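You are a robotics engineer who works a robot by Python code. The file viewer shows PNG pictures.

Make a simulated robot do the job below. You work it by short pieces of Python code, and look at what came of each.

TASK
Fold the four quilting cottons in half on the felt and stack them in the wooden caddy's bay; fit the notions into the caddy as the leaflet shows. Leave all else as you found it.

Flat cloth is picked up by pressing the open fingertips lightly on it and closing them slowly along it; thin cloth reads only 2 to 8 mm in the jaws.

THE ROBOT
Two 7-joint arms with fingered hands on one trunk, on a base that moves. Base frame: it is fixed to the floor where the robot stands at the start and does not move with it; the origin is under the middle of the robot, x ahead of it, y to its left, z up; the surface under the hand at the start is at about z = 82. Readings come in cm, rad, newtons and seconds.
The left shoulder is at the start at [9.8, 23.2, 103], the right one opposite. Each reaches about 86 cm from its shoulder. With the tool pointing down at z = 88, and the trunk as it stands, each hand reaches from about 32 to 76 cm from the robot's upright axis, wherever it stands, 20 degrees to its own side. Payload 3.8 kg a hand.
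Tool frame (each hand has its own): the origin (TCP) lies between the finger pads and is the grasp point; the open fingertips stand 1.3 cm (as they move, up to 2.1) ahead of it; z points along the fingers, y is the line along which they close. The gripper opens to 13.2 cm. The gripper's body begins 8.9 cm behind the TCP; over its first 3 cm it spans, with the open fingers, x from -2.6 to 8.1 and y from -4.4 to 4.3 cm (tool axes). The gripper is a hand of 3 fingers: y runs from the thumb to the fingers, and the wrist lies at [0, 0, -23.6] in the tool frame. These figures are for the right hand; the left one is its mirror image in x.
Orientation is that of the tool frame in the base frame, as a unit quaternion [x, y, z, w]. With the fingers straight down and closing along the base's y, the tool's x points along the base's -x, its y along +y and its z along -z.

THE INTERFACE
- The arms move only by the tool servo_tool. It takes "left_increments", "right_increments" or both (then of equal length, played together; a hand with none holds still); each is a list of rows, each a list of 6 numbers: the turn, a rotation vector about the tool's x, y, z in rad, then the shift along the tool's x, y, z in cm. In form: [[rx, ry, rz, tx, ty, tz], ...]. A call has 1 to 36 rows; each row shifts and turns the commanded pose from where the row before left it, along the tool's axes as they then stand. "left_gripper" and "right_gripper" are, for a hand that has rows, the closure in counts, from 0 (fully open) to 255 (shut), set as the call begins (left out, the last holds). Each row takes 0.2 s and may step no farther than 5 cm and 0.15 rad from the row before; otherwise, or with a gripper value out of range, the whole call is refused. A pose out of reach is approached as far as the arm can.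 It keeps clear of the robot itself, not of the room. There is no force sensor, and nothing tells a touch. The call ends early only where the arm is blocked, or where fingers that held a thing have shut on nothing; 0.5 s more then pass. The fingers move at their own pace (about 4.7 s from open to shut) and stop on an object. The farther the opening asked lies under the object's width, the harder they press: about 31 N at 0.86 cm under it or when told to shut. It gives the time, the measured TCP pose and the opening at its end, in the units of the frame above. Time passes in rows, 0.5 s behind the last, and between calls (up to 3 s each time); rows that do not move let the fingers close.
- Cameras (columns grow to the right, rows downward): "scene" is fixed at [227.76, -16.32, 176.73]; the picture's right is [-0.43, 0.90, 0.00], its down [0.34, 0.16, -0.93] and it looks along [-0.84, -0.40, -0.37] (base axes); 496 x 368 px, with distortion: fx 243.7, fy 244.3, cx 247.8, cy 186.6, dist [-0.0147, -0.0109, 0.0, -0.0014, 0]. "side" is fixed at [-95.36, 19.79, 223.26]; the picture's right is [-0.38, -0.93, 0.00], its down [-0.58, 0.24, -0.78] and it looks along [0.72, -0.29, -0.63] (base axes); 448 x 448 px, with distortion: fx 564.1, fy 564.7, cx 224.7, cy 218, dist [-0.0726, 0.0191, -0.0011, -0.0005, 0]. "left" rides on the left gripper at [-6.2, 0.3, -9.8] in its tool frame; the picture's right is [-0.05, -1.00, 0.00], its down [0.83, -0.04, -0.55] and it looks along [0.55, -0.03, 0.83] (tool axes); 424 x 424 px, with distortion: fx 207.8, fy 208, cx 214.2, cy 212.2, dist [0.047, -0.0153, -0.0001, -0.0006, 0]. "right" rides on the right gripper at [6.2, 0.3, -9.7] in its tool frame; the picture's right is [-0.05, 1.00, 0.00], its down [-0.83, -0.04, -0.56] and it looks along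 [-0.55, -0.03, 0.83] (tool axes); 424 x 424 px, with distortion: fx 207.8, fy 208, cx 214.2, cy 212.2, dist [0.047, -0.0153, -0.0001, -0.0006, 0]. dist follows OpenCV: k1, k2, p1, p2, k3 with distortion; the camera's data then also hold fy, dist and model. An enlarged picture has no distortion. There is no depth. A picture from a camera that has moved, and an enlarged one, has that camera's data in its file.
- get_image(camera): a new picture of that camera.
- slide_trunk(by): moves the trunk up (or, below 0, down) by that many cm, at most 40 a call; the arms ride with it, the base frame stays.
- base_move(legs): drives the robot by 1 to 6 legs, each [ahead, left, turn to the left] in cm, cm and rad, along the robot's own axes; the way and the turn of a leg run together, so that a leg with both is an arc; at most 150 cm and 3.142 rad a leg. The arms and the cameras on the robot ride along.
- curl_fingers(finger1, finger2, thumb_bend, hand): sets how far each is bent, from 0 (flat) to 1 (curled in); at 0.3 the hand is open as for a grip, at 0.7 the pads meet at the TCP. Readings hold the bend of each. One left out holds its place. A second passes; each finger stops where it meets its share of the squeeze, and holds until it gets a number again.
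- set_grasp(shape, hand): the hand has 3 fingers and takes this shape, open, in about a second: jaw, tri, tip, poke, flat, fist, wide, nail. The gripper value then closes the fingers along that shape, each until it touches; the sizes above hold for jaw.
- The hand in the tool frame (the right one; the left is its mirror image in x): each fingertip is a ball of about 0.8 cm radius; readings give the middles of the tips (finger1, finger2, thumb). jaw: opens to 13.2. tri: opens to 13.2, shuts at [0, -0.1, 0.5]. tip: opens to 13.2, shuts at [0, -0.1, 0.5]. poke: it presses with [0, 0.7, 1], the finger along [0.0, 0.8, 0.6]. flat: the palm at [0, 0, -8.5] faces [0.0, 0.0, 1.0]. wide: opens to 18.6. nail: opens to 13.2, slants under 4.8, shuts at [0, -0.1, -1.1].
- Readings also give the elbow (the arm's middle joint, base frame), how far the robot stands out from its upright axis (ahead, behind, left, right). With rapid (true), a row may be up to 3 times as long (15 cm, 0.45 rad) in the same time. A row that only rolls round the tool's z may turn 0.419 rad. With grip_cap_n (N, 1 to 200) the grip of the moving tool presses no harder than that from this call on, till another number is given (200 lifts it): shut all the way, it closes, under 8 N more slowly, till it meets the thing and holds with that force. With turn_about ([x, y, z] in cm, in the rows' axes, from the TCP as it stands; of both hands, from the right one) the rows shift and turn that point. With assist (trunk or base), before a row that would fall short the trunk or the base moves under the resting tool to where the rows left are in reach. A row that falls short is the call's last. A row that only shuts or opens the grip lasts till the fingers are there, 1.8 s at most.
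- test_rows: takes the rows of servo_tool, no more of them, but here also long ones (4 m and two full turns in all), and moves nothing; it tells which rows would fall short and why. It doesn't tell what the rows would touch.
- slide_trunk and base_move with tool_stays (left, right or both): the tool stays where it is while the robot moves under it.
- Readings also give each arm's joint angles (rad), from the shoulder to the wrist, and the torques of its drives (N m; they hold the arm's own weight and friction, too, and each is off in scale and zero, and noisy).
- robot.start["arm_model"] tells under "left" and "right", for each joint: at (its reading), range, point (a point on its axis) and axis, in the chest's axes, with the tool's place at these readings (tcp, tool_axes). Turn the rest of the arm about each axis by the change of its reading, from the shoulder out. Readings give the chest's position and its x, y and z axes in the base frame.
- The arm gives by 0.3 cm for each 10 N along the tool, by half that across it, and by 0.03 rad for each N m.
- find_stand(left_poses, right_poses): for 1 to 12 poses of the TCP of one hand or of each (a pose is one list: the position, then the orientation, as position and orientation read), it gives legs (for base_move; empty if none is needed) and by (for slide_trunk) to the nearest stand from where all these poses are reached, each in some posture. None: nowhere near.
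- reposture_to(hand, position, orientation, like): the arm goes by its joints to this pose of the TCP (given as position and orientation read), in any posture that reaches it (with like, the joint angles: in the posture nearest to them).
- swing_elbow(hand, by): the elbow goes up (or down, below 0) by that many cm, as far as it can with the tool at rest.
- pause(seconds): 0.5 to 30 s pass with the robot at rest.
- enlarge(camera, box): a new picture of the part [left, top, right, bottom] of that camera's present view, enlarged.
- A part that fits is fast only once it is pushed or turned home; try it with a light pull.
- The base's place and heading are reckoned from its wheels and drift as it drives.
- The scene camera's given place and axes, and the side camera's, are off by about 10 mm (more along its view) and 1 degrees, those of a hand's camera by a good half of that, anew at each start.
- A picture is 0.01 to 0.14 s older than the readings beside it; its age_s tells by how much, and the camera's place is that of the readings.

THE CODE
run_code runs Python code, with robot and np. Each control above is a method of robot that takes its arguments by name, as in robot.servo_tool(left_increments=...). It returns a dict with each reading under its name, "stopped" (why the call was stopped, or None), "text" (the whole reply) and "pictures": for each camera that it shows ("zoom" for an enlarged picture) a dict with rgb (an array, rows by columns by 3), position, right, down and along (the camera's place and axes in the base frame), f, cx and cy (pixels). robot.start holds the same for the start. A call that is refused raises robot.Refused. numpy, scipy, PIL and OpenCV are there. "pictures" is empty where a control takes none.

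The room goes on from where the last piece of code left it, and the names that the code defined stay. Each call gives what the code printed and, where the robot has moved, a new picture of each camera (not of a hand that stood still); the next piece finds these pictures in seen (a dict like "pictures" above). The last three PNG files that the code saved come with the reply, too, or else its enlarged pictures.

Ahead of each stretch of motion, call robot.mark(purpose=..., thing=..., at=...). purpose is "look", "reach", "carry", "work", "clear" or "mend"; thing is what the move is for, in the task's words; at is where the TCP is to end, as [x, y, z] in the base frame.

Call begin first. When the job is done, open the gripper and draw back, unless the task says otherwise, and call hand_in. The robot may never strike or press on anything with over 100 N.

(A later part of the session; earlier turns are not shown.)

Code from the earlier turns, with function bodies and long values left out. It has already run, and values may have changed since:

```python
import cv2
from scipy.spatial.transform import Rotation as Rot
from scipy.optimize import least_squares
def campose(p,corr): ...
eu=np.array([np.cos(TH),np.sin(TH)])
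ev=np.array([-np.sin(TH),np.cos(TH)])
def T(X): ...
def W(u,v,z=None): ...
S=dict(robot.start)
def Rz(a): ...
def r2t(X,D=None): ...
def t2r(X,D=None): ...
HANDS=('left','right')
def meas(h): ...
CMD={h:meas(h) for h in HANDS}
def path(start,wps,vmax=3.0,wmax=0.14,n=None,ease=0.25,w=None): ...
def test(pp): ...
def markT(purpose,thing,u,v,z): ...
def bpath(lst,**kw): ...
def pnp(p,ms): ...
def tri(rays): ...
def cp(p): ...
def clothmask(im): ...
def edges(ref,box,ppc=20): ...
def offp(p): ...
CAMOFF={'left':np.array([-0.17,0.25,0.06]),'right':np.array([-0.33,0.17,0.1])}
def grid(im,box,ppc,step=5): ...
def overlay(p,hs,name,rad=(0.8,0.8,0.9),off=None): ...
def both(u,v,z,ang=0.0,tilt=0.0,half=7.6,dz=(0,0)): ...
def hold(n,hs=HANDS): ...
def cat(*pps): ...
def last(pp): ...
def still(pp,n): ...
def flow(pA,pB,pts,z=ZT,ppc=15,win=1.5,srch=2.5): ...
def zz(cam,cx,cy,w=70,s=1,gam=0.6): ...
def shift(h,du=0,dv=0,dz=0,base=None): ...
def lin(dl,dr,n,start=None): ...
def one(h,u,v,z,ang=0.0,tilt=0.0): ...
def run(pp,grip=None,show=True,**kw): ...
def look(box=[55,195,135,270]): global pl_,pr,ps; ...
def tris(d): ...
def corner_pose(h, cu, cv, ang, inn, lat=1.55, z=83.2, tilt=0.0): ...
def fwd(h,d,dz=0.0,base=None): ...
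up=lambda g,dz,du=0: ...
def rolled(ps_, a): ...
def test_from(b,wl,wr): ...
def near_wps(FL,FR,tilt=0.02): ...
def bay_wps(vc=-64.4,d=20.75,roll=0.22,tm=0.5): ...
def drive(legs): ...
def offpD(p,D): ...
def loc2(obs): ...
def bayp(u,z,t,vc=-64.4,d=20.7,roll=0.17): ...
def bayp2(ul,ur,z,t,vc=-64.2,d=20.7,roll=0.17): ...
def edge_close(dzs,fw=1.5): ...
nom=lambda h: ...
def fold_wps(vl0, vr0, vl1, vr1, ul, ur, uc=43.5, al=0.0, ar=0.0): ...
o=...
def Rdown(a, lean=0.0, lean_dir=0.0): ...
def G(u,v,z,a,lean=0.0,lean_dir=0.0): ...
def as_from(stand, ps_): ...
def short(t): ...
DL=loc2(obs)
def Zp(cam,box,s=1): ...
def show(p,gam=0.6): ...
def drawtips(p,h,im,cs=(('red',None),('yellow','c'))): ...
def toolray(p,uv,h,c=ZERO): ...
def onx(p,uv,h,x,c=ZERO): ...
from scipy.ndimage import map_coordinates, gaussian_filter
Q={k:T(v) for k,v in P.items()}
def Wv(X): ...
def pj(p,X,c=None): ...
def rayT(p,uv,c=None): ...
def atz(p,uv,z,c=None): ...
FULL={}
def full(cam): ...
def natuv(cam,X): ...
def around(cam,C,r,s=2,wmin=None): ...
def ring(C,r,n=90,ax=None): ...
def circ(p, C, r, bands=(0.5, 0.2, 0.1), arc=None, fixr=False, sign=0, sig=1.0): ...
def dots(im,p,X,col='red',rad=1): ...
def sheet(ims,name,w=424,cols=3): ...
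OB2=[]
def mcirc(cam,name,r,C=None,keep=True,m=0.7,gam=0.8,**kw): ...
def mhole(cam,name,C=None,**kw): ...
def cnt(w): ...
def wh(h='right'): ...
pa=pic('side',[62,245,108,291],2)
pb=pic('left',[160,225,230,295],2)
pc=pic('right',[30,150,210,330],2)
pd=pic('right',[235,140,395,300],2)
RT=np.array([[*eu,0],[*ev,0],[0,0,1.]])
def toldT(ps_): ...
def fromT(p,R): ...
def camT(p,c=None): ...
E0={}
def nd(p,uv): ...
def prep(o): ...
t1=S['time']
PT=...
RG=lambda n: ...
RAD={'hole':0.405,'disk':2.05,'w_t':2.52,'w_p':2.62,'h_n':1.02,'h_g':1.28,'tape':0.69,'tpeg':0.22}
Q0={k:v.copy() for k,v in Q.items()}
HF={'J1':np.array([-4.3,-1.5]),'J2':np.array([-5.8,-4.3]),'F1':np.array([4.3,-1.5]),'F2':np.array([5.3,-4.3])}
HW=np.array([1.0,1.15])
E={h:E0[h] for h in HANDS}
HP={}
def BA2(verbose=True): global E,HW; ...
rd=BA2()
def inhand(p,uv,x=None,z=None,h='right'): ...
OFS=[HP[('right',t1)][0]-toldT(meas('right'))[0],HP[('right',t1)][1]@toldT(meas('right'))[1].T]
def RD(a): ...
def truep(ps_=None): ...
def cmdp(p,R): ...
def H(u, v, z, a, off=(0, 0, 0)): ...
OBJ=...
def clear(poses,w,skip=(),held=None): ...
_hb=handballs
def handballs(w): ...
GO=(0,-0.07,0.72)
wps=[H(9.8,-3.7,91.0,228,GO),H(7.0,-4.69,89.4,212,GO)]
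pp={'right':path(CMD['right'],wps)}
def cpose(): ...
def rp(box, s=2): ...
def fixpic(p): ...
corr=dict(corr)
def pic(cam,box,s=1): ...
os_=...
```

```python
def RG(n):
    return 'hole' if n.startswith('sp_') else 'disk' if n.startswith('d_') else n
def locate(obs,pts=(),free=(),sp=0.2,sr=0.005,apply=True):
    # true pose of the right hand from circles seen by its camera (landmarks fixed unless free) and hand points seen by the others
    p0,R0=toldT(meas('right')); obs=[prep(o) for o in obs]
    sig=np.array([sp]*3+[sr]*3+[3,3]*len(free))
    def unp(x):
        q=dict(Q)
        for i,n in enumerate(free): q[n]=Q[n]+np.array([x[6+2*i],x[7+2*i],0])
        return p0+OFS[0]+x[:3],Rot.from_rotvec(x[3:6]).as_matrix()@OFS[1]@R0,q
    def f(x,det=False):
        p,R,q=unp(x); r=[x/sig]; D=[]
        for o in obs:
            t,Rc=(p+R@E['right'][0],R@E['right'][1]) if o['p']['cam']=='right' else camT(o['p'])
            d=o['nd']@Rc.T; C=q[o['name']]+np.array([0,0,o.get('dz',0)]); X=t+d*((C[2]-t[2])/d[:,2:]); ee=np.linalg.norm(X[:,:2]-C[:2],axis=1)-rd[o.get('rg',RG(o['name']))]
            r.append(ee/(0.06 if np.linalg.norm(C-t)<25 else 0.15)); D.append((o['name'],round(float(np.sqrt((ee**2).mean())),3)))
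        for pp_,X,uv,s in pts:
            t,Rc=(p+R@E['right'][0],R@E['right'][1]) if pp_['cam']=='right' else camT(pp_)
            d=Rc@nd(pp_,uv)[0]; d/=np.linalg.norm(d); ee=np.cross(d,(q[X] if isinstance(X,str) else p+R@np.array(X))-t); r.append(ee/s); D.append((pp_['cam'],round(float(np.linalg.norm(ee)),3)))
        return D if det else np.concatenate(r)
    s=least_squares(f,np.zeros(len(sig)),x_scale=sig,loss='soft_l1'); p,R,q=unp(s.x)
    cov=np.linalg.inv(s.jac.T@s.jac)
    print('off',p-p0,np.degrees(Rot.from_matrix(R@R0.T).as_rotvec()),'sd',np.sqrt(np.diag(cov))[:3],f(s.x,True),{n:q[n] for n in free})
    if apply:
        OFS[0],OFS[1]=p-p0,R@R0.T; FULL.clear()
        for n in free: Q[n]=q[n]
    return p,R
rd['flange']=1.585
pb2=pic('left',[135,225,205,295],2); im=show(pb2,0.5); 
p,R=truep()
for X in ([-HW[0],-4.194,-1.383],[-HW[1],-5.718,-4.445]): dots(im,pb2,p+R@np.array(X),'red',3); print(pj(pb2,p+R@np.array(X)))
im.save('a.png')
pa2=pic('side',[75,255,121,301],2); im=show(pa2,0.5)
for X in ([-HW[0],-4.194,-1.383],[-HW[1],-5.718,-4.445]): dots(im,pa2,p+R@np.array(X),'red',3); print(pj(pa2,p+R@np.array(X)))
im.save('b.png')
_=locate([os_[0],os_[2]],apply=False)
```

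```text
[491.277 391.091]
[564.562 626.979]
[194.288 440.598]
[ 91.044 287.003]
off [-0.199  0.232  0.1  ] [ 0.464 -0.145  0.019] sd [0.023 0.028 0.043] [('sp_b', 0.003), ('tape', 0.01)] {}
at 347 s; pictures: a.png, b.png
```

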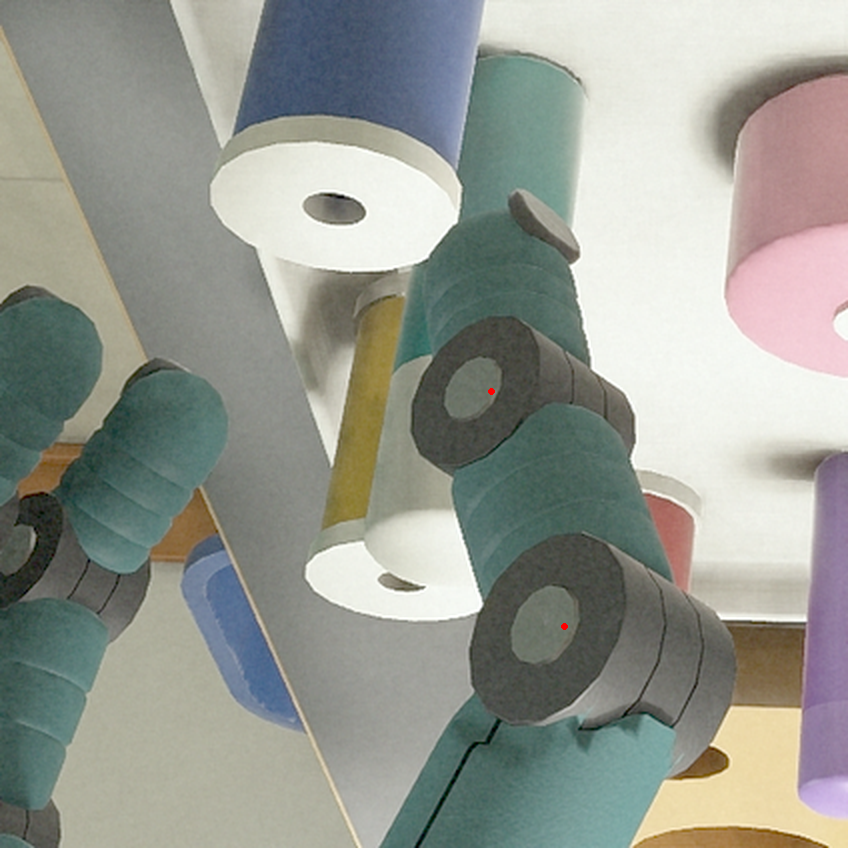

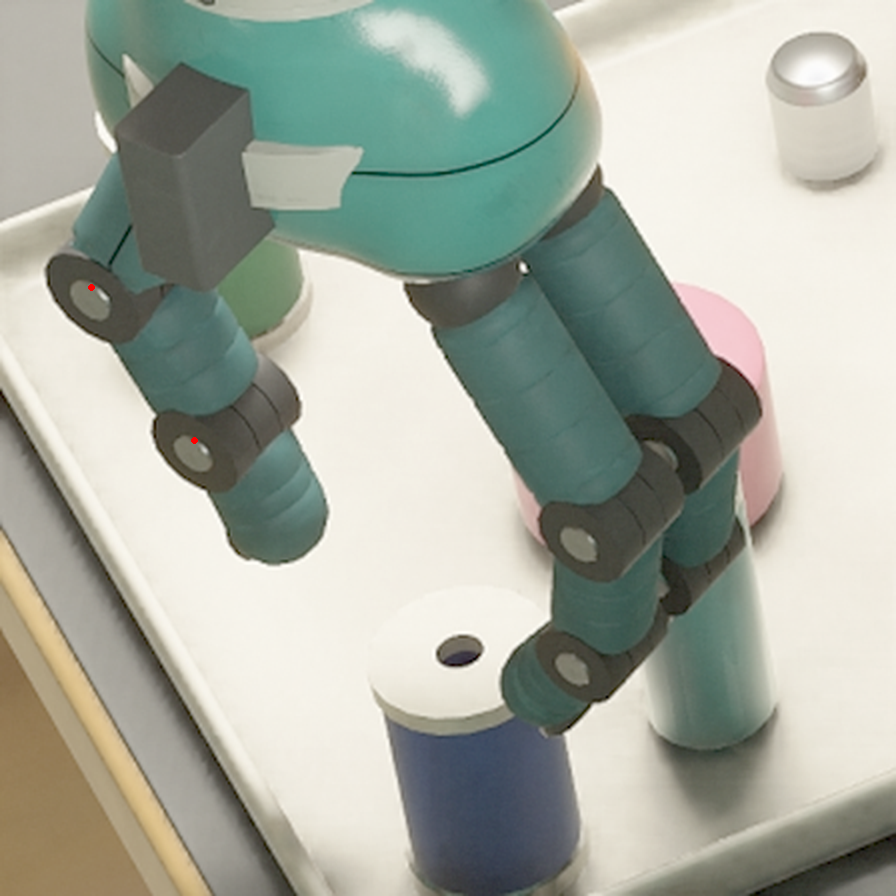

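```python
J1m,J2m=[-HW[0],-4.194,-1.383],[-HW[1],-5.718,-4.445]
_=locate([os_[0],os_[2]],[(pb2,J1m,(472,387),.04),(pb2,J2m,(546,625),.04),(pa2,J1m,(194,452),.04),(pa2,J2m,(90,298),.04)])
g=H(7.0,-4.69,86.0,212,GO)
mid=H(7.0,-4.69,88.2,212,GO)
pp={'right':path(CMD['right'],[mid,g],vmax=1.2)}; print(len(pp['right']),clear(pp['right'],4.8))
r=run(pp)
def inH(X):
    p,R=truep(); return R.T@(np.array(X)-p)
o=mhole('right','sp_b',keep=False); print('spool top in hand',inH(o['C']))
pb2=pic('left',[135,205,205,275],2); im=show(pb2,0.5); p,R=truep()
for X in (J1m,J2m): dots(im,pb2,p+R@np.array(X),'red',3)
sheet([o['im'],im],'a.png',w=640)
```

```text
off [-0.174  0.216  0.116] [0.597 0.12  0.03 ] sd [0.02  0.017 0.028] [('sp_b', 0.008), ('tape', 0.013), ('left', 0.054), ('left', 0.067), ('side', 0.037), ('side', 0.028)] {}
5 {'sp_b': 0.88, 'glue': 1.9, 'tray': 2.67, 'tape': 5.3}
right at [ 7.101 -4.92  86.56 ] err [-0.018  0.02  -0.044] rot [ 0.067 -0.057  0.049] w 4.74 tips [[1.22, 3.16, 0.56], [-1.18, 3.16, 0.48], [0.02, -3.32, 0.41]] 
   q [2.424, 0.541, -1.449, 1.744, -1.262, 1.459, 1.141] tq [13.3, 4.31, 6.61, -1.03, 0.05, -0.01, 0.08]
Traceback (most recent call last):
  File "code168", line 9, in <module>
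    o=mhole('right','sp_b',keep=False); print('spool top in hand',inH(o['C']))
  File "code159", line 10, in mhole
    cand=[k for k in range(1,n) if 0.15<st[k,4]/(np.pi*(0.43*rad)**2)<2.5]; k=min(cand,key=lambda k:np.linalg.norm(ce[k]-c0))
                                                                              ~~~^^^^^^^^^^^^^^^^^^^^^^^^^^^^^^^^^^^^^^^^^^^^
ValueError: min() iterable argument is empty
at 349 s; pictures: scene, right, side, 735_zoom.png, 736_zoom.png
```

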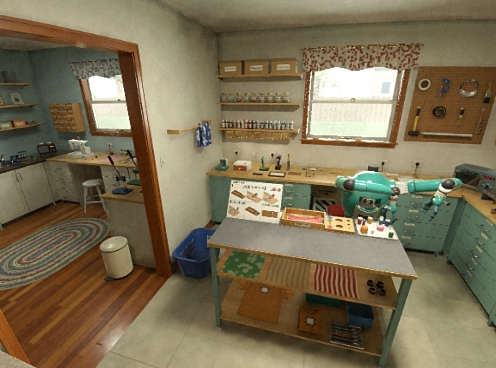

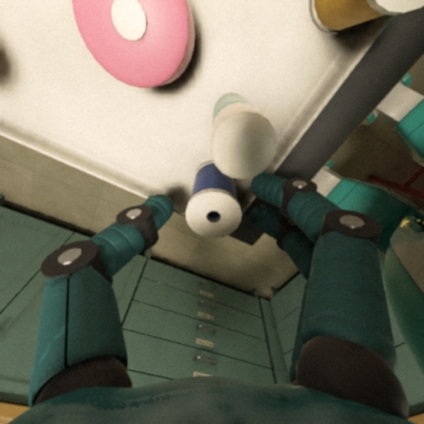

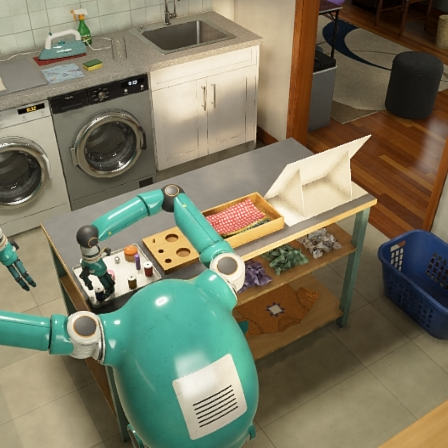

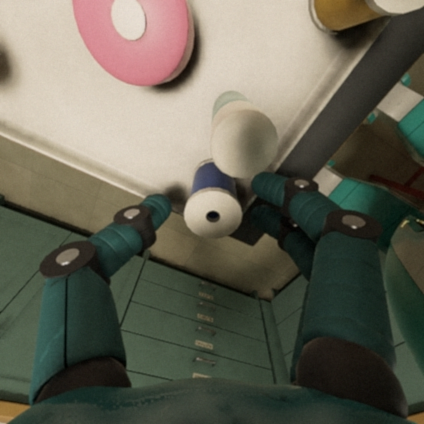

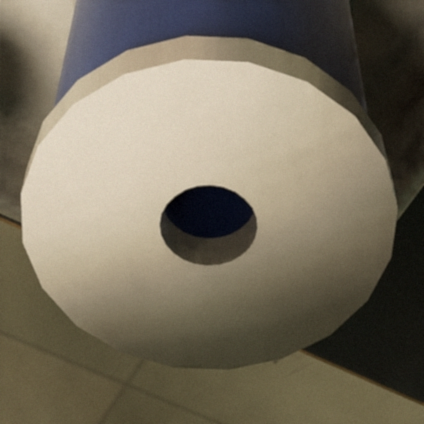

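```python
def mhole(cam,name,C=None,**kw):
    C=np.array(Q[name] if C is None else C,float); p=around(cam,C,1.9)
    g=gaussian_filter(p['rgb'].astype(float).min(2),1); q=dict(p); q['s']=1
    c0=pj(q,C); rad=np.linalg.norm(pj(q,ring(C,1.0,12))-c0,axis=1).mean()
    yy,xx=np.mgrid[:g.shape[0],:g.shape[1]]; near=np.hypot(xx-c0[0],yy-c0[1])<rad; wv=np.percentile(g[near],60); best=None
    for th in (0.85,0.75,0.65,0.55,0.45):
        n,lab,st,ce=cv2.connectedComponentsWithStats((g<th*wv).astype(np.uint8))
        for k in range(1,n):
            if 0.15<st[k,4]/(np.pi*(0.41*rad)**2)<2 and np.linalg.norm(ce[k]-c0)<rad:
                o=circ(q,atz(q,ce[k],C[2]),0.41,bands=(0.15,0.06),sign=-1)
                if best is None or o['inl']>best['inl']: best=o
    if best is None: print('HOLE NOT FOUND'); best={'C':C}
    return mcirc(cam,name,0.41,C=best['C'],m=1.5,bands=(0.06,),sign=-1,**kw)
o=mhole('right','sp_b',keep=False); print('spool top in hand',inH(o['C']))
pb2=pic('left',[135,205,205,275],2); im=show(pb2,0.5); p,R=truep()
for X in (J1m,J2m): dots(im,pb2,p+R@np.array(X),'red',3)
sheet([o['im'],im],'a.png',w=640)
```

```text
right sp_b [ 7.03  -4.717 87.327] r 0.411 inl 1.0
spool top in hand [ 0.066 -0.082 -0.651]
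at 349 s; pictures: a.png
```

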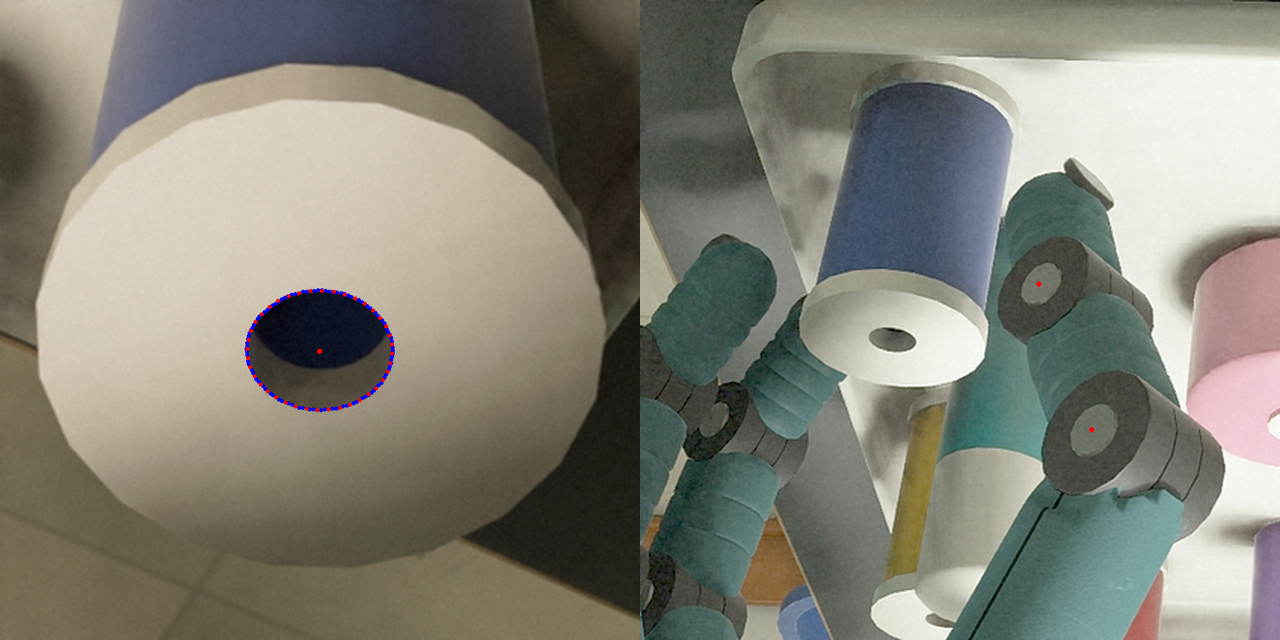

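```python
markT('reach','blue spool',7.0,-4.69,86.7)
r=run(hold(1,['right']),grip=255,grip_cap_n=8); print(S['time'])
o=mhole('right','sp_b',keep=False); print('spool top in hand',inH(o['C']))
o2=mhole('left','sp_b',keep=False)
pq=around('right',[7,-4.7,85.3],3.6); im1=show(pq,0.6)
pb2=pic('left',[135,205,205,275],2); im=show(pb2,0.5)
sheet([im1,im],'a.png',w=700)
```

```text
right at [ 7.102 -4.911 86.58 ] err [-0.018  0.03  -0.024] rot [ 0.067 -0.057  0.049] w 2.34 tips [[1.18, 1.99, 0.63], [-1.17, 1.8, 0.53], [0.0, -2.17, 0.4]] 
   q [2.424, 0.541, -1.447, 1.744, -1.262, 1.461, 1.141] tq [13.96, 4.41, 6.49, -0.97, 0.07, 0.07, 0.13]
350.7
right sp_b [ 7.061 -4.666 87.327] r 0.414 inl 1.0
spool top in hand [ 0.046 -0.128 -0.631]
left sp_b [ 7.06  -4.746 87.327] r 0.405 inl 1.0
at 351 s; pictures: scene, right, side, a.png
```

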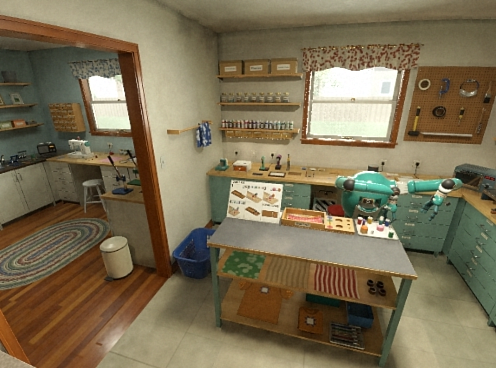

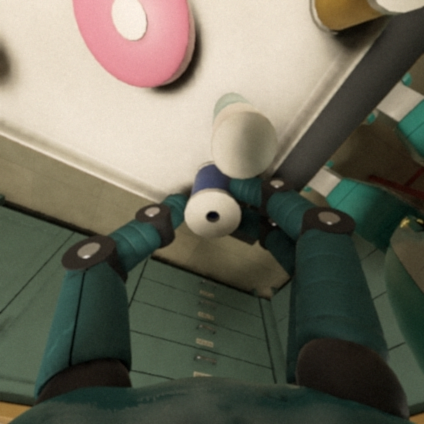

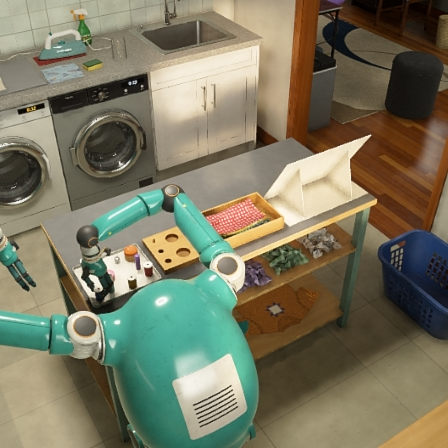

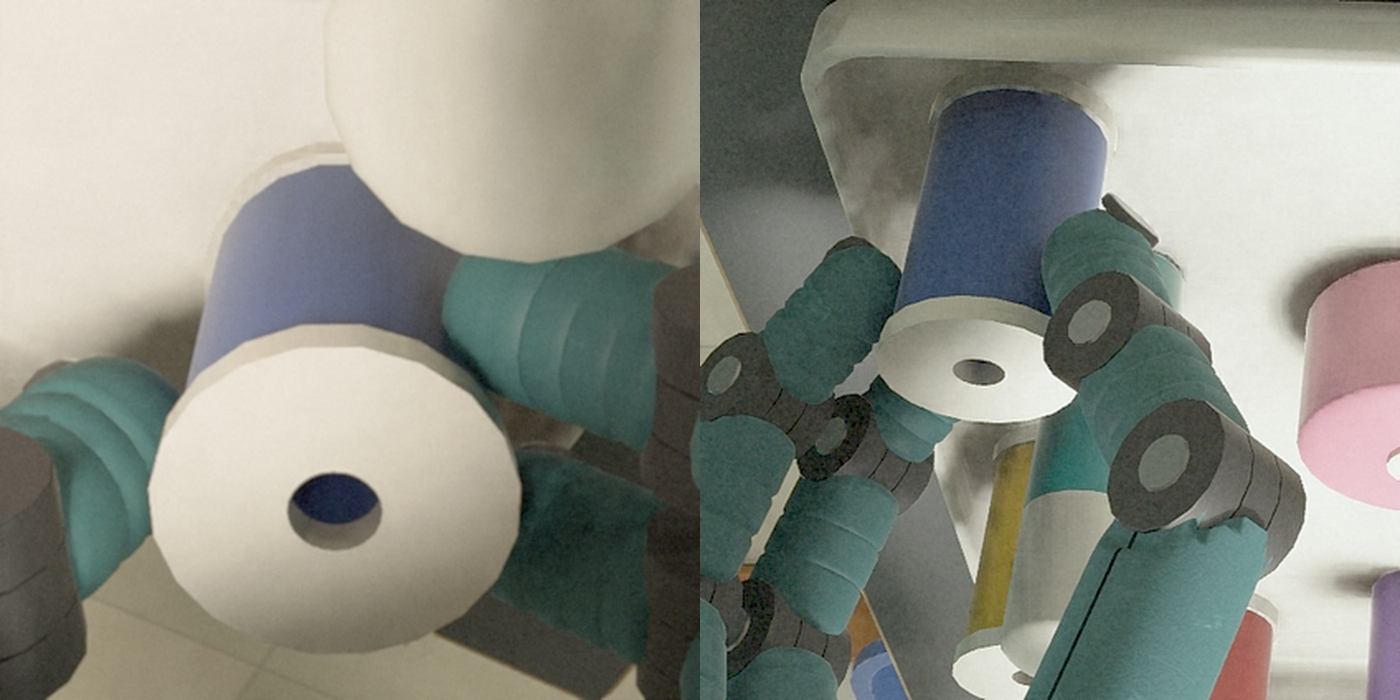

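```python
TOP=np.array([0.046,-0.128,-0.631]); BOT=TOP+[0,0,5.0]
def carry(src,a0,dst,a1,zb,zh,off,zlift=None,rise=1.0):
    # src,dst: (u,v); heights are of the hand point off (the thing's bottom)
    src,dst=np.array(src,float),np.array(dst,float); d=dst-src; L=np.linalg.norm(d); e=d/L; zl=zb-rise if zlift is None else zlift
    k1=min(4/L,0.3); k2=1-min(5/L,0.3)
    return [H(*src,zl,a0,off),H(*(src+k1*d),zb,a0+(a1-a0)*0.15,off),H(*(src+k2*d),max(zh+1.3,(zb+zh)/2),a0+(a1-a0)*0.92,off),H(*dst,zh,a1,off)]
wps=carry((7.03,-4.7),212,Q['d_b'][:2],270,91.8,88.7,BOT,zlift=90.2)
pp={'right':path(CMD['right'],wps,vmax=3.5,ease=0.2)}; print(len(pp['right']),clear(pp['right'],2.4,skip=('sp_b','tray'),held=(1.6,BOT[2])),short(test(pp)))
markT('carry','blue spool',*Q['d_b'][:2],88.9)
r=run(pp)
del OBJ['sp_b']
p,R=truep()
pf=pic('right',[0,0,424,424],2); show(pf,0.8).save('a.png')
pl2=around('left',p+R@BOT,5,wmin=60); im=show(pl2,0.7); dots(im,pl2,ring(p+R@BOT,1.6,24),'red',1); dots(im,pl2,[*Q['d_b'][:2],87.75],'blue',2); im.rotate(180).save('b.png')
```

```text
19 {'peg_b': 1.24, 'glue': 1.43, 'wall': 2.22, 'peg_g': 3.21} every row is in reach
right at [  8.542 -45.798  92.91 ] err [ 0.03   0.027 -0.043] rot [-0.004  0.172  0.153] w 2.36 tips [[1.18, 1.99, 0.63], [-1.17, 1.8, 0.53], [0.01, -2.09, 0.44]] 
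   q [2.056, 1.778, -1.103, 2.129, -1.178, 1.738, -0.684] tq [6.49, 2.99, 6.18, -1.72, 0.08, -0.01, 0.05]
at 355 s; pictures: scene, right, side, a.png, b.png
```

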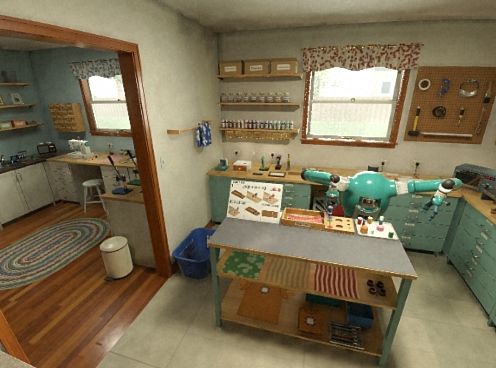

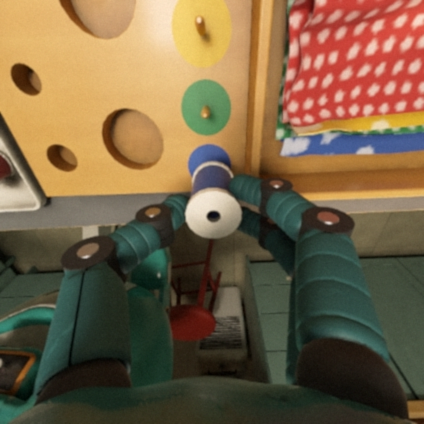

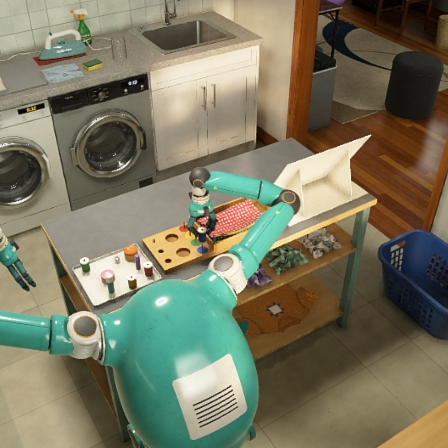

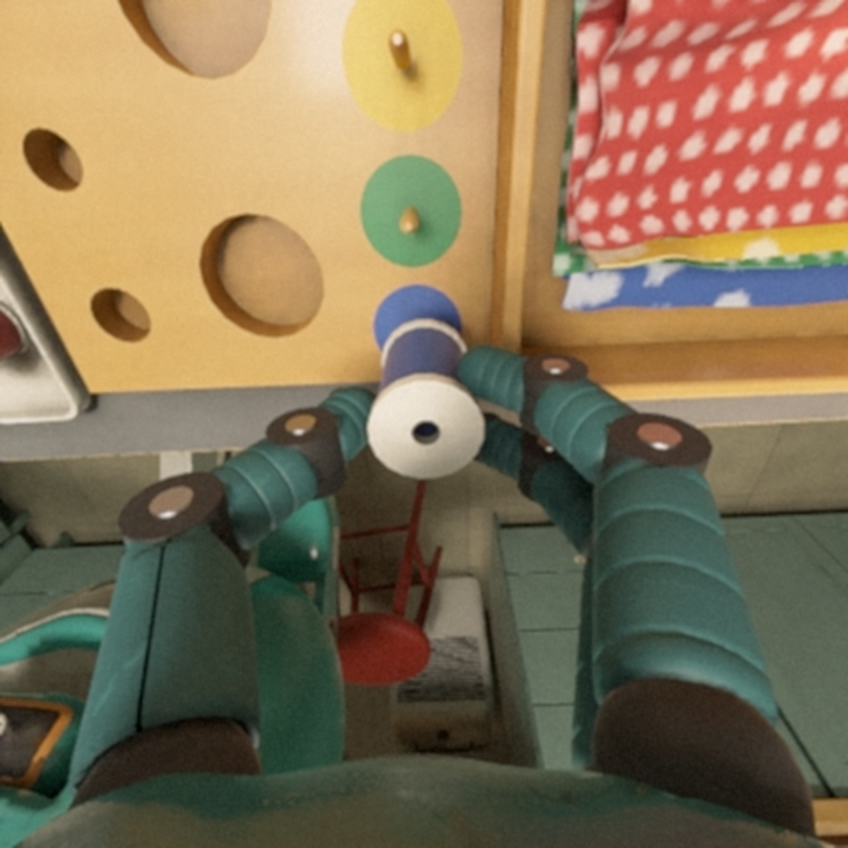

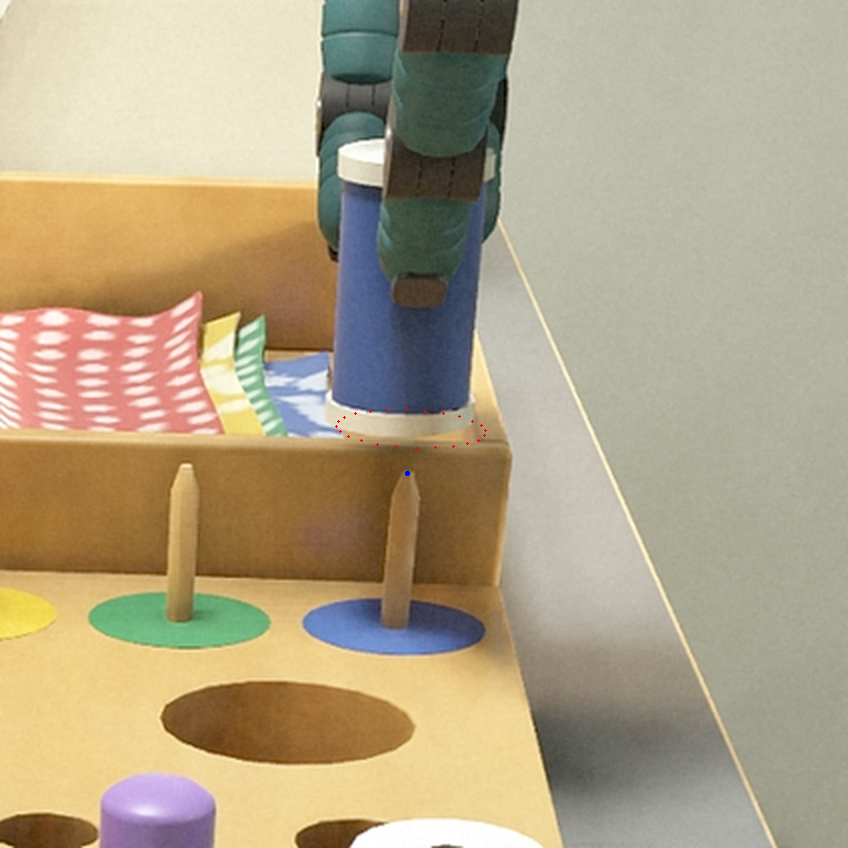

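```python
def seeable(cam,n,r,m=8):
    uv=natuv(cam,ring(Q[n],r,12)); return (uv.min()>m) and (uv.max()<424-m)
def caddyobs(names,b=(0.6,0.25,0.1)):
    out=[]
    for n in names:
        r_=rd[RG(n)]
        if seeable('right',n,r_):
            o=mcirc('right',n,r_,keep=False,bands=b,m=0.9)
            if o['inl']>0.55 and abs(o['r']/r_-1)<0.07: out.append(o)
    return out
ob=caddyobs(['d_g','d_y','w_p','h_g','h_n','w_t'])
p,R=locate(ob,sp=0.3,sr=0.01)
o=mhole('right','held',C=p+R@TOP,keep=False); print('top in hand',inH(o['C']))
pq=around('right',p+R@(TOP+[0,0,2.5]),3.2); im1=show(pq,0.7)
dots(im1,pq,ring(p+R@BOT,1.6,40,R[:,2]),'red',1); dots(im1,pq,ring(p+R@(BOT-[0,0,0.4]),1.6,40,R[:,2]),'lime',1); dots(im1,pq,ring(p+R@TOP,1.6,40,R[:,2]),'red',1); dots(im1,pq,ring(Q['d_b'],2.05,40),'yellow',1); im1.save('b.png')
pl2=around('left',p+R@BOT,3,wmin=40); im=show(pl2,0.7); dots(im,pl2,ring(p+R@BOT,1.6,24),'red',1); dots(im,pl2,[*Q['d_b'][:2],87.75],'blue',2); im2=im.rotate(180)
ps2=around('side',p+R@BOT,3,wmin=36); im=show(ps2,0.7); dots(im,ps2,ring(p+R@BOT,1.6,24),'red',1); dots(im,ps2,[*Q['d_b'][:2],87.75],'blue',2)
sheet([im2,im],'c.png',w=800)
sheet([x['im'] for x in ob+[o]],'a.png')
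print('bottom',p+R@BOT,'peg',Q['d_b'],'axis',R[:,2])
```

```text
right d_g [ 12.788 -45.028  84.503] r 2.044 inl 1.0
right w_p [ 10.531 -38.369  84.497] r 2.646 inl 0.97
right h_g [  9.267 -31.432  84.495] r 1.297 inl 1.0
right h_n [ 15.333 -31.565  84.498] r 1.038 inl 1.0
off [ 0.102 -0.13   0.161] [-0.409 -0.741 -0.201] sd [0.047 0.04  0.073] [('d_g', 0.009), ('w_p', 0.016), ('h_g', 0.008), ('h_n', 0.007)] {}
right held [  8.705 -45.835  93.7  ] r 0.415 inl 1.0
top in hand [ 0.068 -0.082 -0.63 ]
bottom [  8.743 -45.875  88.701] peg [  8.38  -45.474  84.504] axis [ 0.012 -0.017 -1.   ]
at 355 s; pictures: b.png, c.png, a.png
```

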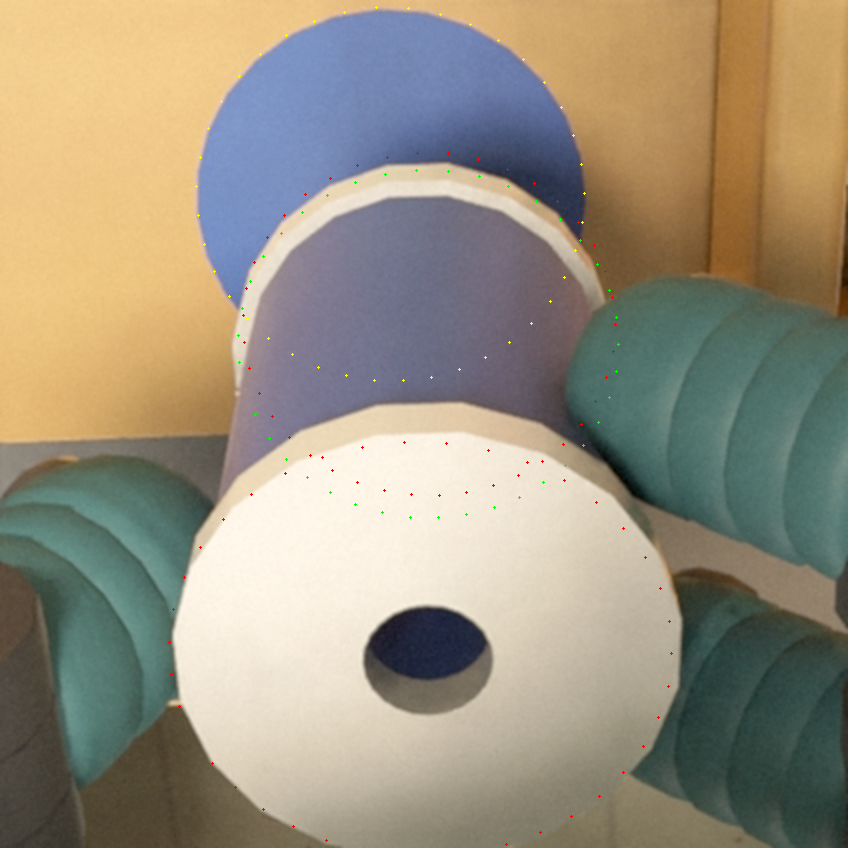

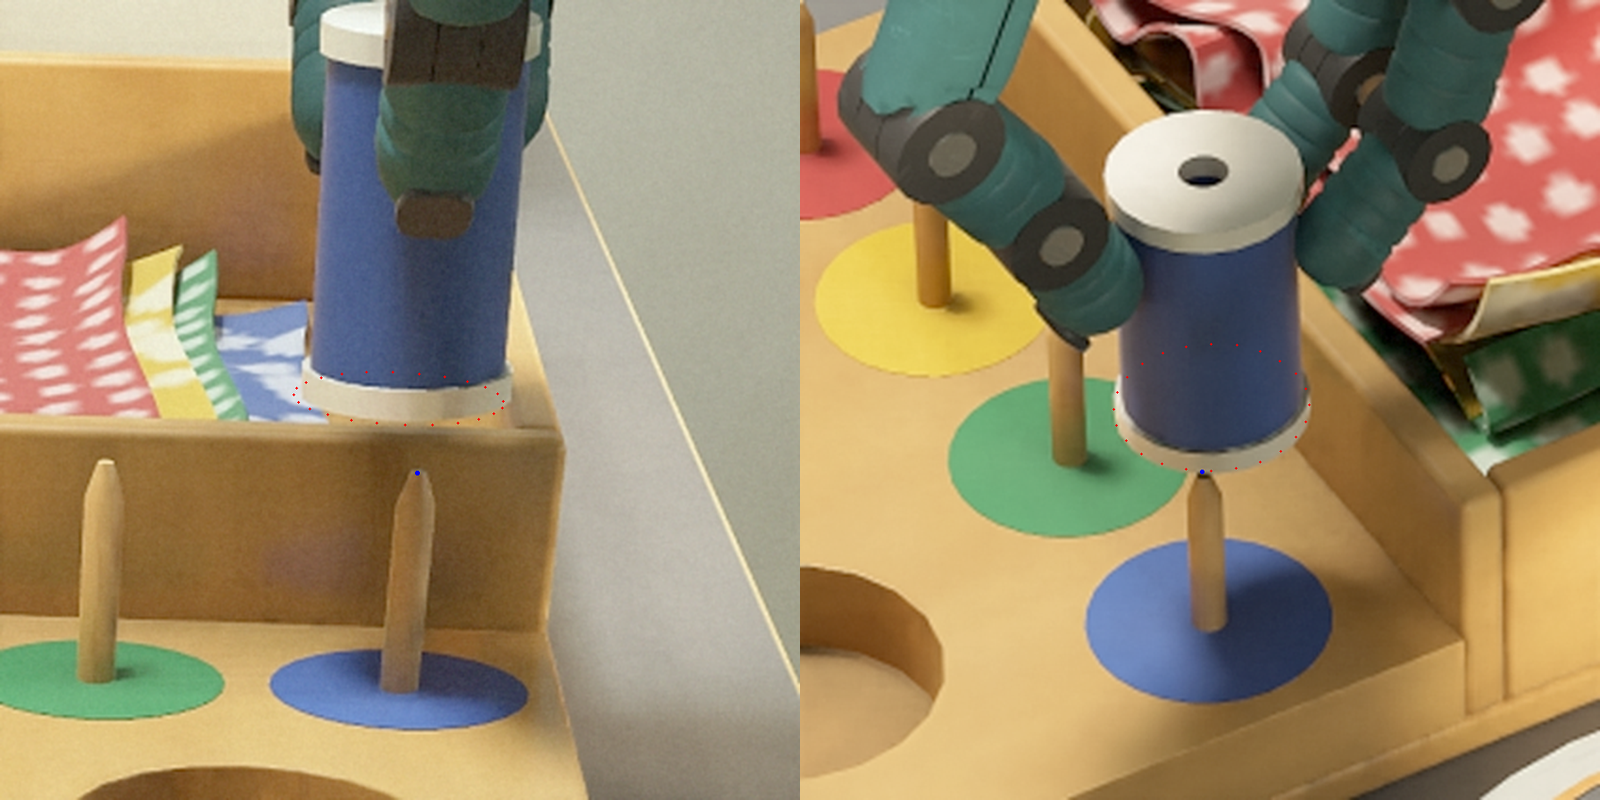

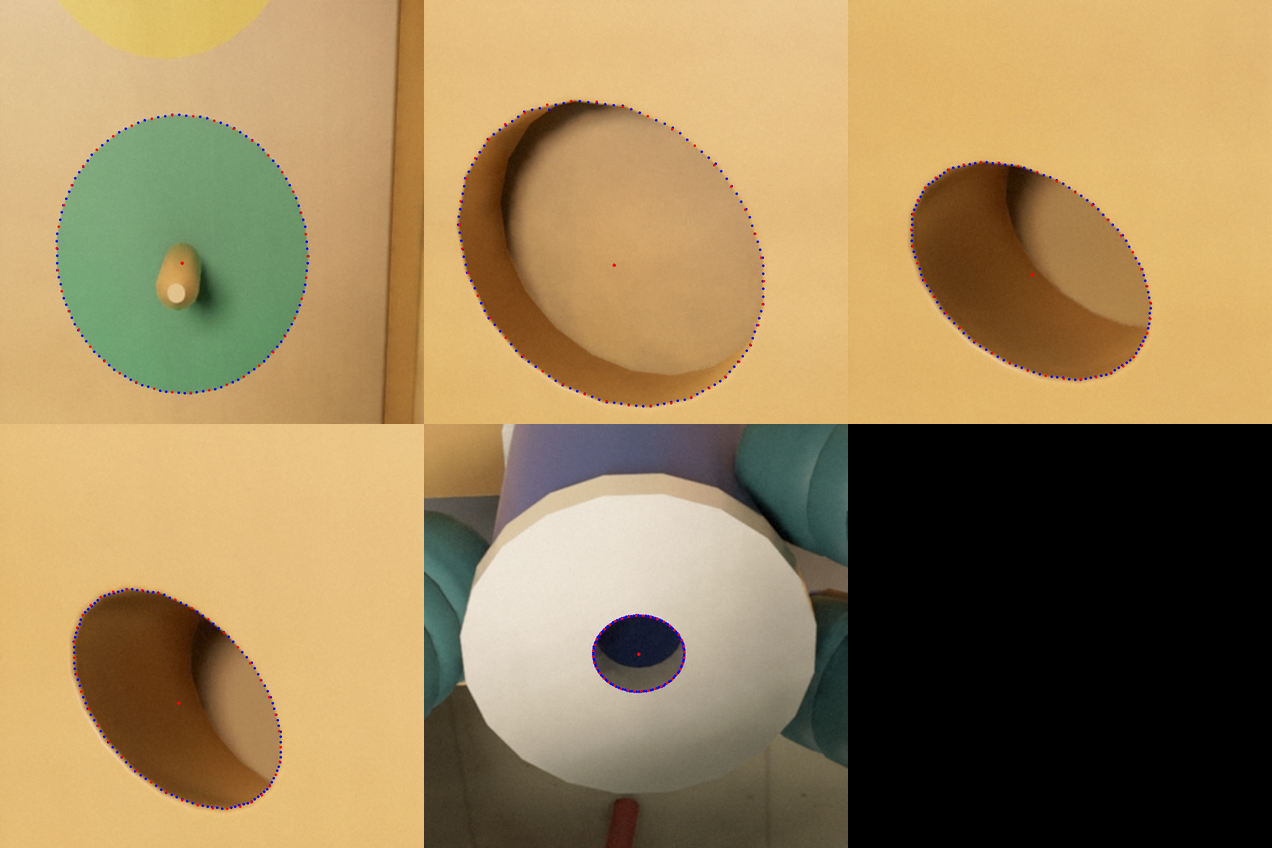

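```python
def ringfit(pics,C,r,ax,half=75,bands=(0.2,0.1,0.06),zsig=0.15):
    # bottom edge of an upright cylinder: the arc that faces each camera
    C=np.array(C,float); C0=C.copy(); ims=[gaussian_filter(np.sqrt(p['rgb'].astype(float)),(1,1,0)) for p in pics]
    ax=np.array(ax)/np.linalg.norm(ax)
    for b in bands:
        data=[]
        for p,im in zip(pics,ims):
            q=dict(p); q['s']=1; t,R=camT(p); e1=t-C; e1-=ax*(e1@ax); e1/=np.linalg.norm(e1); e2=np.cross(ax,e1)
            hh=half if p['cam']=='right' else 88
            a=np.radians(np.linspace(-hh,hh,45)); D=np.cos(a)[:,None]*e1+np.sin(a)[:,None]*e2; Tn=-np.sin(a)[:,None]*e1+np.cos(a)[:,None]*e2
            uv=pj(q,C+r*D); tg=pj(q,C+r*D+0.01*Tn)-uv; nr=np.c_[tg[:,1],-tg[:,0]]; nr/=np.linalg.norm(nr,axis=1,keepdims=True)
            k=p['f']/((C-t)@R[:,2]); s=np.linspace(-b,b,41)*k; XY=uv[:,None]+s[None,:,None]*nr[:,None]
            v=np.stack([map_coordinates(im[...,c],[XY[...,1],XY[...,0]],order=1,mode='nearest') for c in range(3)],-1)
            g=gaussian_filter(np.linalg.norm(np.gradient(v,axis=1),axis=2),(0,1))*np.exp(-0.5*(np.linspace(-1,1,41)/0.9)**2); j=g.argmax(1); ok=(j>0)&(j<40)
            data.append((q,D[ok],nr[ok],(uv+s[j][:,None]*nr)[ok],k))
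        def f(x): return np.concatenate([((pj(q,x+r*D)-e)*nr).sum(1)/k/(0.02 if q['cam']=='right' else 0.03) for q,D,nr,e,k in data]+[(x-C0)/np.array([.5,.5,zsig])])
        s_=least_squares(f,C,loss='cauchy'); C=s_.x
    print('ring',C,'moved',C-C0,'inl',(np.abs(s_.fun)<1.5).mean().round(2)); return C
def ringsheet(pics,C,r,ax,tgt,name='a.png',extra=()):
    ims=[]
    for p in pics:
        im=show(p,0.7); dots(im,p,ring(C,r,32,ax),'red',1.5); dots(im,p,C,'red',2); dots(im,p,tgt,'blue',2)
        for X in extra: dots(im,p,X,'lime',1.5)
        ims.append(im.rotate(180) if p['cam']=='left' else im)
    sheet(ims,name,w=600)
Cb=ringfit([pq,pl2,ps2],p+R@(BOT+[-0.08,-0.04,-0.05]),1.585,R[:,2]); print('in hand',inH(Cb))
ringsheet([pq,pl2,ps2],Cb,1.585,R[:,2],[*Q['d_b'][:2],87.75])
def rel(d,base=None):
    # shift of the commanded pose, table axes
    return shift('right',*d,base=base)
BOT=inH(Cb); d=np.array([*Q['d_b'][:2],0])-[Cb[0],Cb[1],0]; print('shift',d)
assert np.linalg.norm(d-[-0.26,0.35,0])<0.12
base=CMD['right']; errnow=truep()[0]-truep(base)[0]; d[:2]+=errnow[:2]*0.5
wps=[rel([d[0],d[1],88.35-Cb[2]]),rel([d[0],d[1],87.0-Cb[2]])]
pp={'right':path(base,wps,n=6)}
markT('work','blue spool',*Q['d_b'][:2],88.9)
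r=run(pp)
p,R=truep(); print('bottom now',p+R@BOT)
o=mhole('right','held',C=p+R@TOP,keep=False); print('top in hand',inH(o['C']))
pics=[around('right',p+R@(TOP+[0,0,2.5]),3.2),around('left',p+R@BOT,3,wmin=40),around('side',p+R@BOT,3,wmin=36)]
ringsheet(pics,p+R@BOT,1.585,R[:,2],Q['d_b'],'b.png')
```

```text
ring [  8.686 -45.83   88.732] moved [ 0.024  0.004 -0.018] inl 0.99
in hand [-0.011 -0.173  4.337]
shift [-0.306  0.355  0.   ]
right at [  8.23  -45.378  91.2  ] err [-0.003  0.076 -0.021] rot [-0.118  0.162  0.153] w 2.32 tips [[1.25, 1.77, 0.61], [-1.17, 1.8, 0.53], [0.07, -2.12, 0.33]] 
   q [2.021, 1.784, -1.114, 2.169, -1.201, 1.691, -0.667] tq [6.25, 3.1, 5.52, -1.36, -0.03, -0.03, 0.11]
bottom now [  8.373 -45.418  87.021]
right held [  8.389 -45.356  91.99 ] r 0.413 inl 1.0
top in hand [ 0.064 -0.14  -0.631]
at 356 s; pictures: scene, right, side, a.png, b.png
```

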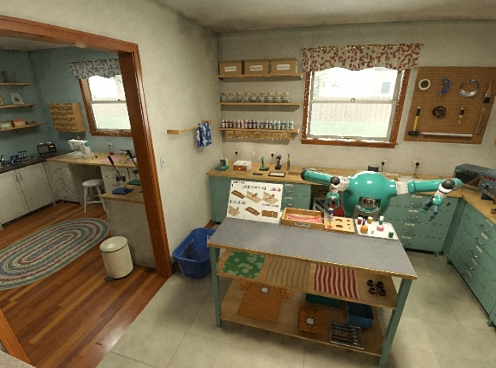

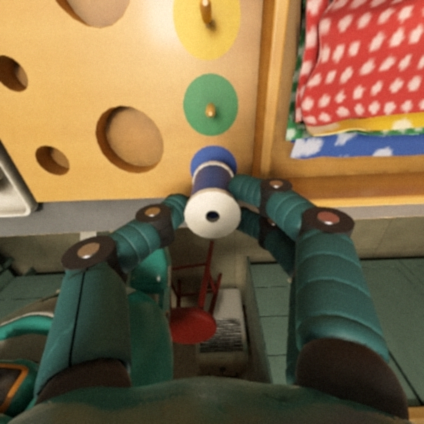

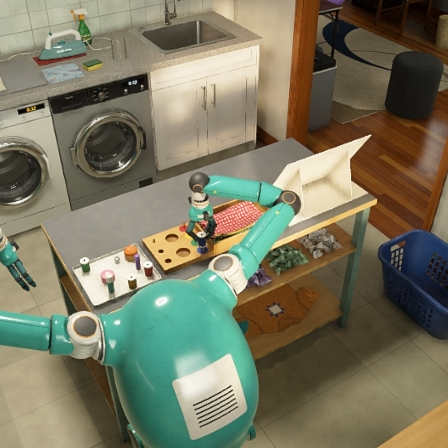

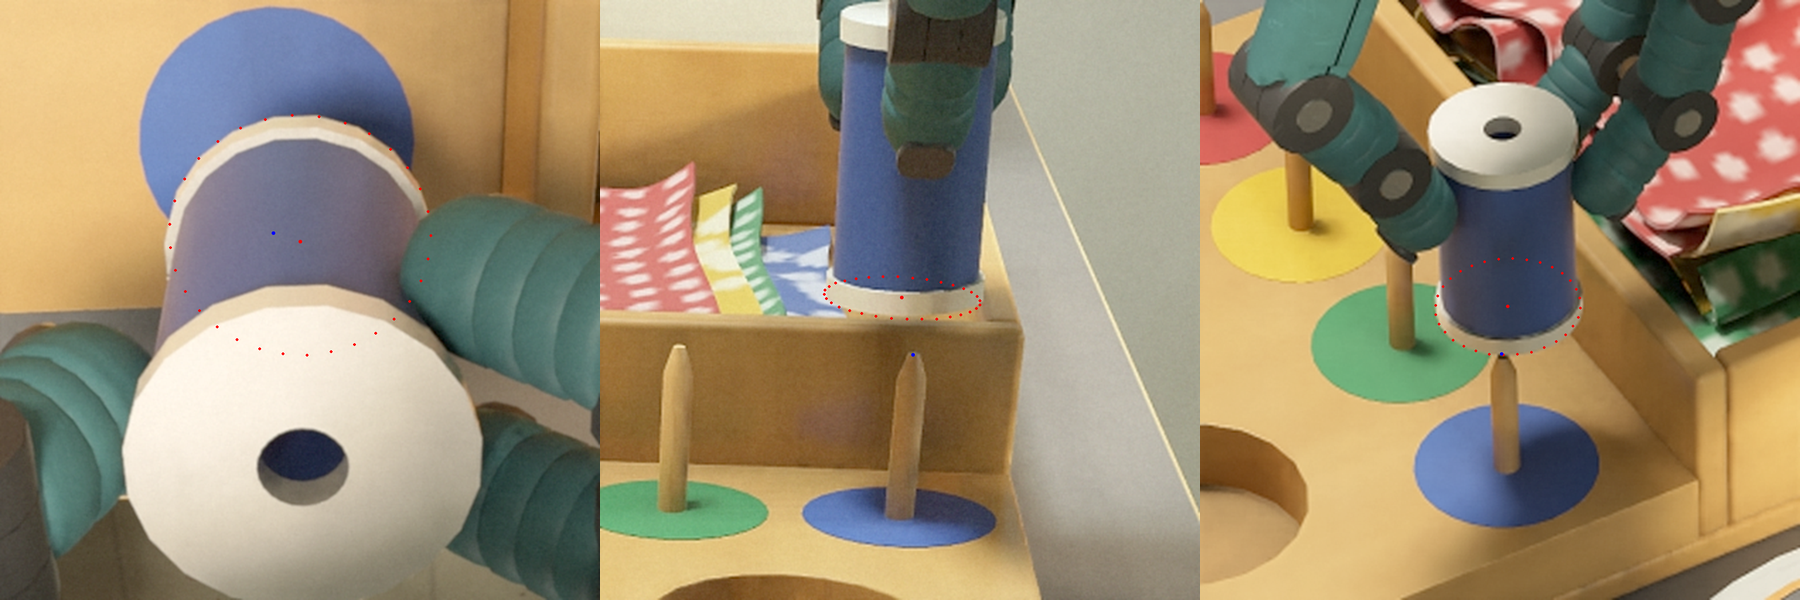

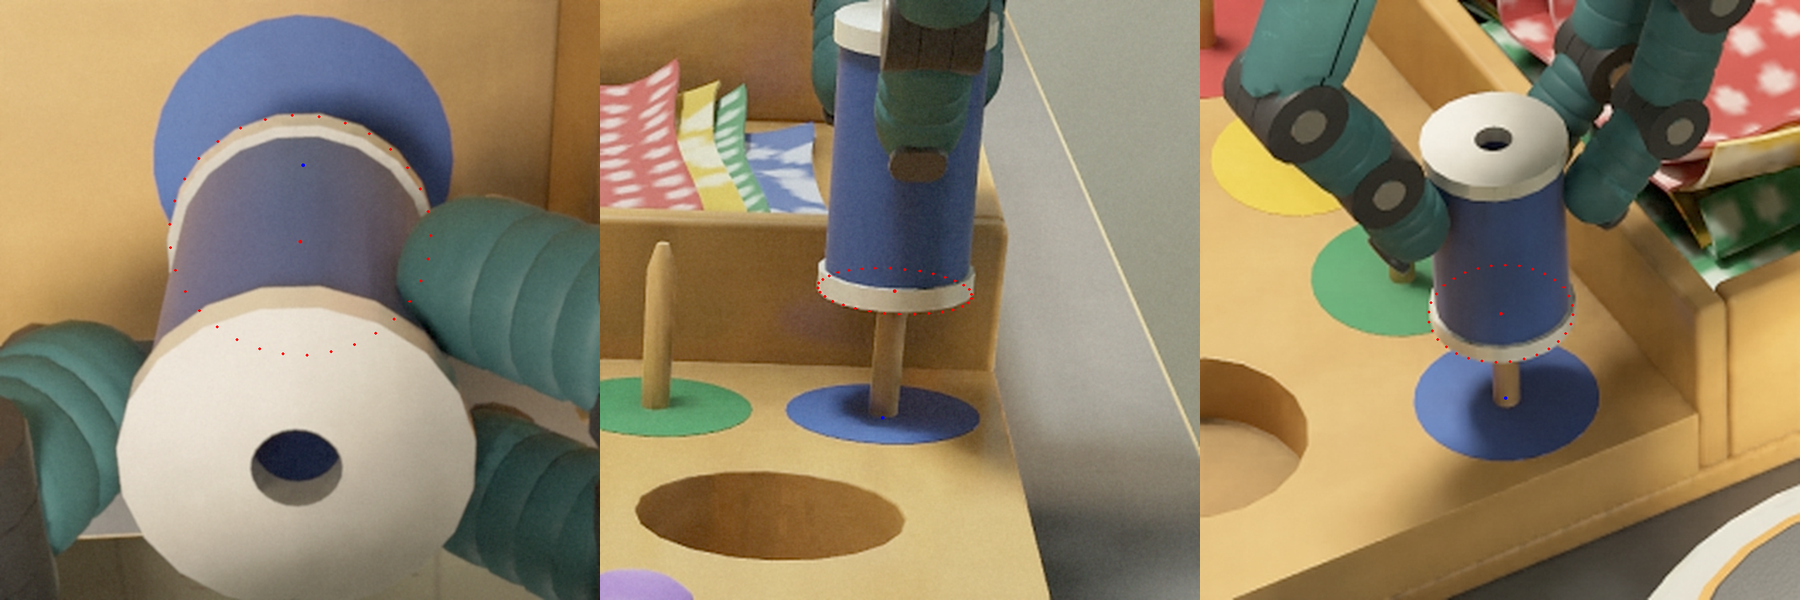

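```python
g=rel([0,-0.07,84.42-87.021])
pp={'right':path(CMD['right'],[g],n=5)}; print(clear(pp['right'],2.4,skip=('peg_b',)),clear([g],3.9,skip=('peg_b',)),clear([g],4.4,skip=('peg_b',)))
r=run(pp)
p,R=truep(); print('bottom now',p+R@BOT)
o=mhole('right','held',C=p+R@TOP,keep=False); print('top in hand',inH(o['C']))
pics=[around('right',p+R@(TOP+[0,0,2.5]),3.2),around('left',p+R@(BOT-[0,0,2]),4,wmin=40),around('side',p+R@(BOT-[0,0,2]),4,wmin=36)]
ringsheet(pics,p+R@BOT,1.585,R[:,2],Q['d_b'],'b.png')
```

```text
{'wall': 0.84, 'deck': 2.54, 'peg_g': 3.05, 'peg_y': 7.58} {'wall': 0.11, 'deck': 2.52, 'peg_g': 3.45, 'peg_y': 7.77} {'wall': -0.13, 'deck': 2.52, 'peg_g': 3.6, 'peg_y': 7.85}
right at [  8.239 -45.501  88.7  ] err [0.015 0.025 0.08 ] rot [-0.118  0.162  0.038] w 2.32 tips [[1.25, 1.77, 0.61], [-1.17, 1.8, 0.53], [0.03, -2.09, 0.4]] 
   q [1.965, 1.792, -1.136, 2.201, -1.246, 1.625, -0.668] tq [5.42, 3.74, 5.36, -0.89, 0.07, -0.03, 0.09]
bottom now [  8.382 -45.541  84.521]
right held [  8.357 -45.495  89.49 ] r 0.413 inl 1.0
top in hand [ 0.023 -0.124 -0.631]
at 358 s; pictures: scene, right, side, b.png
```

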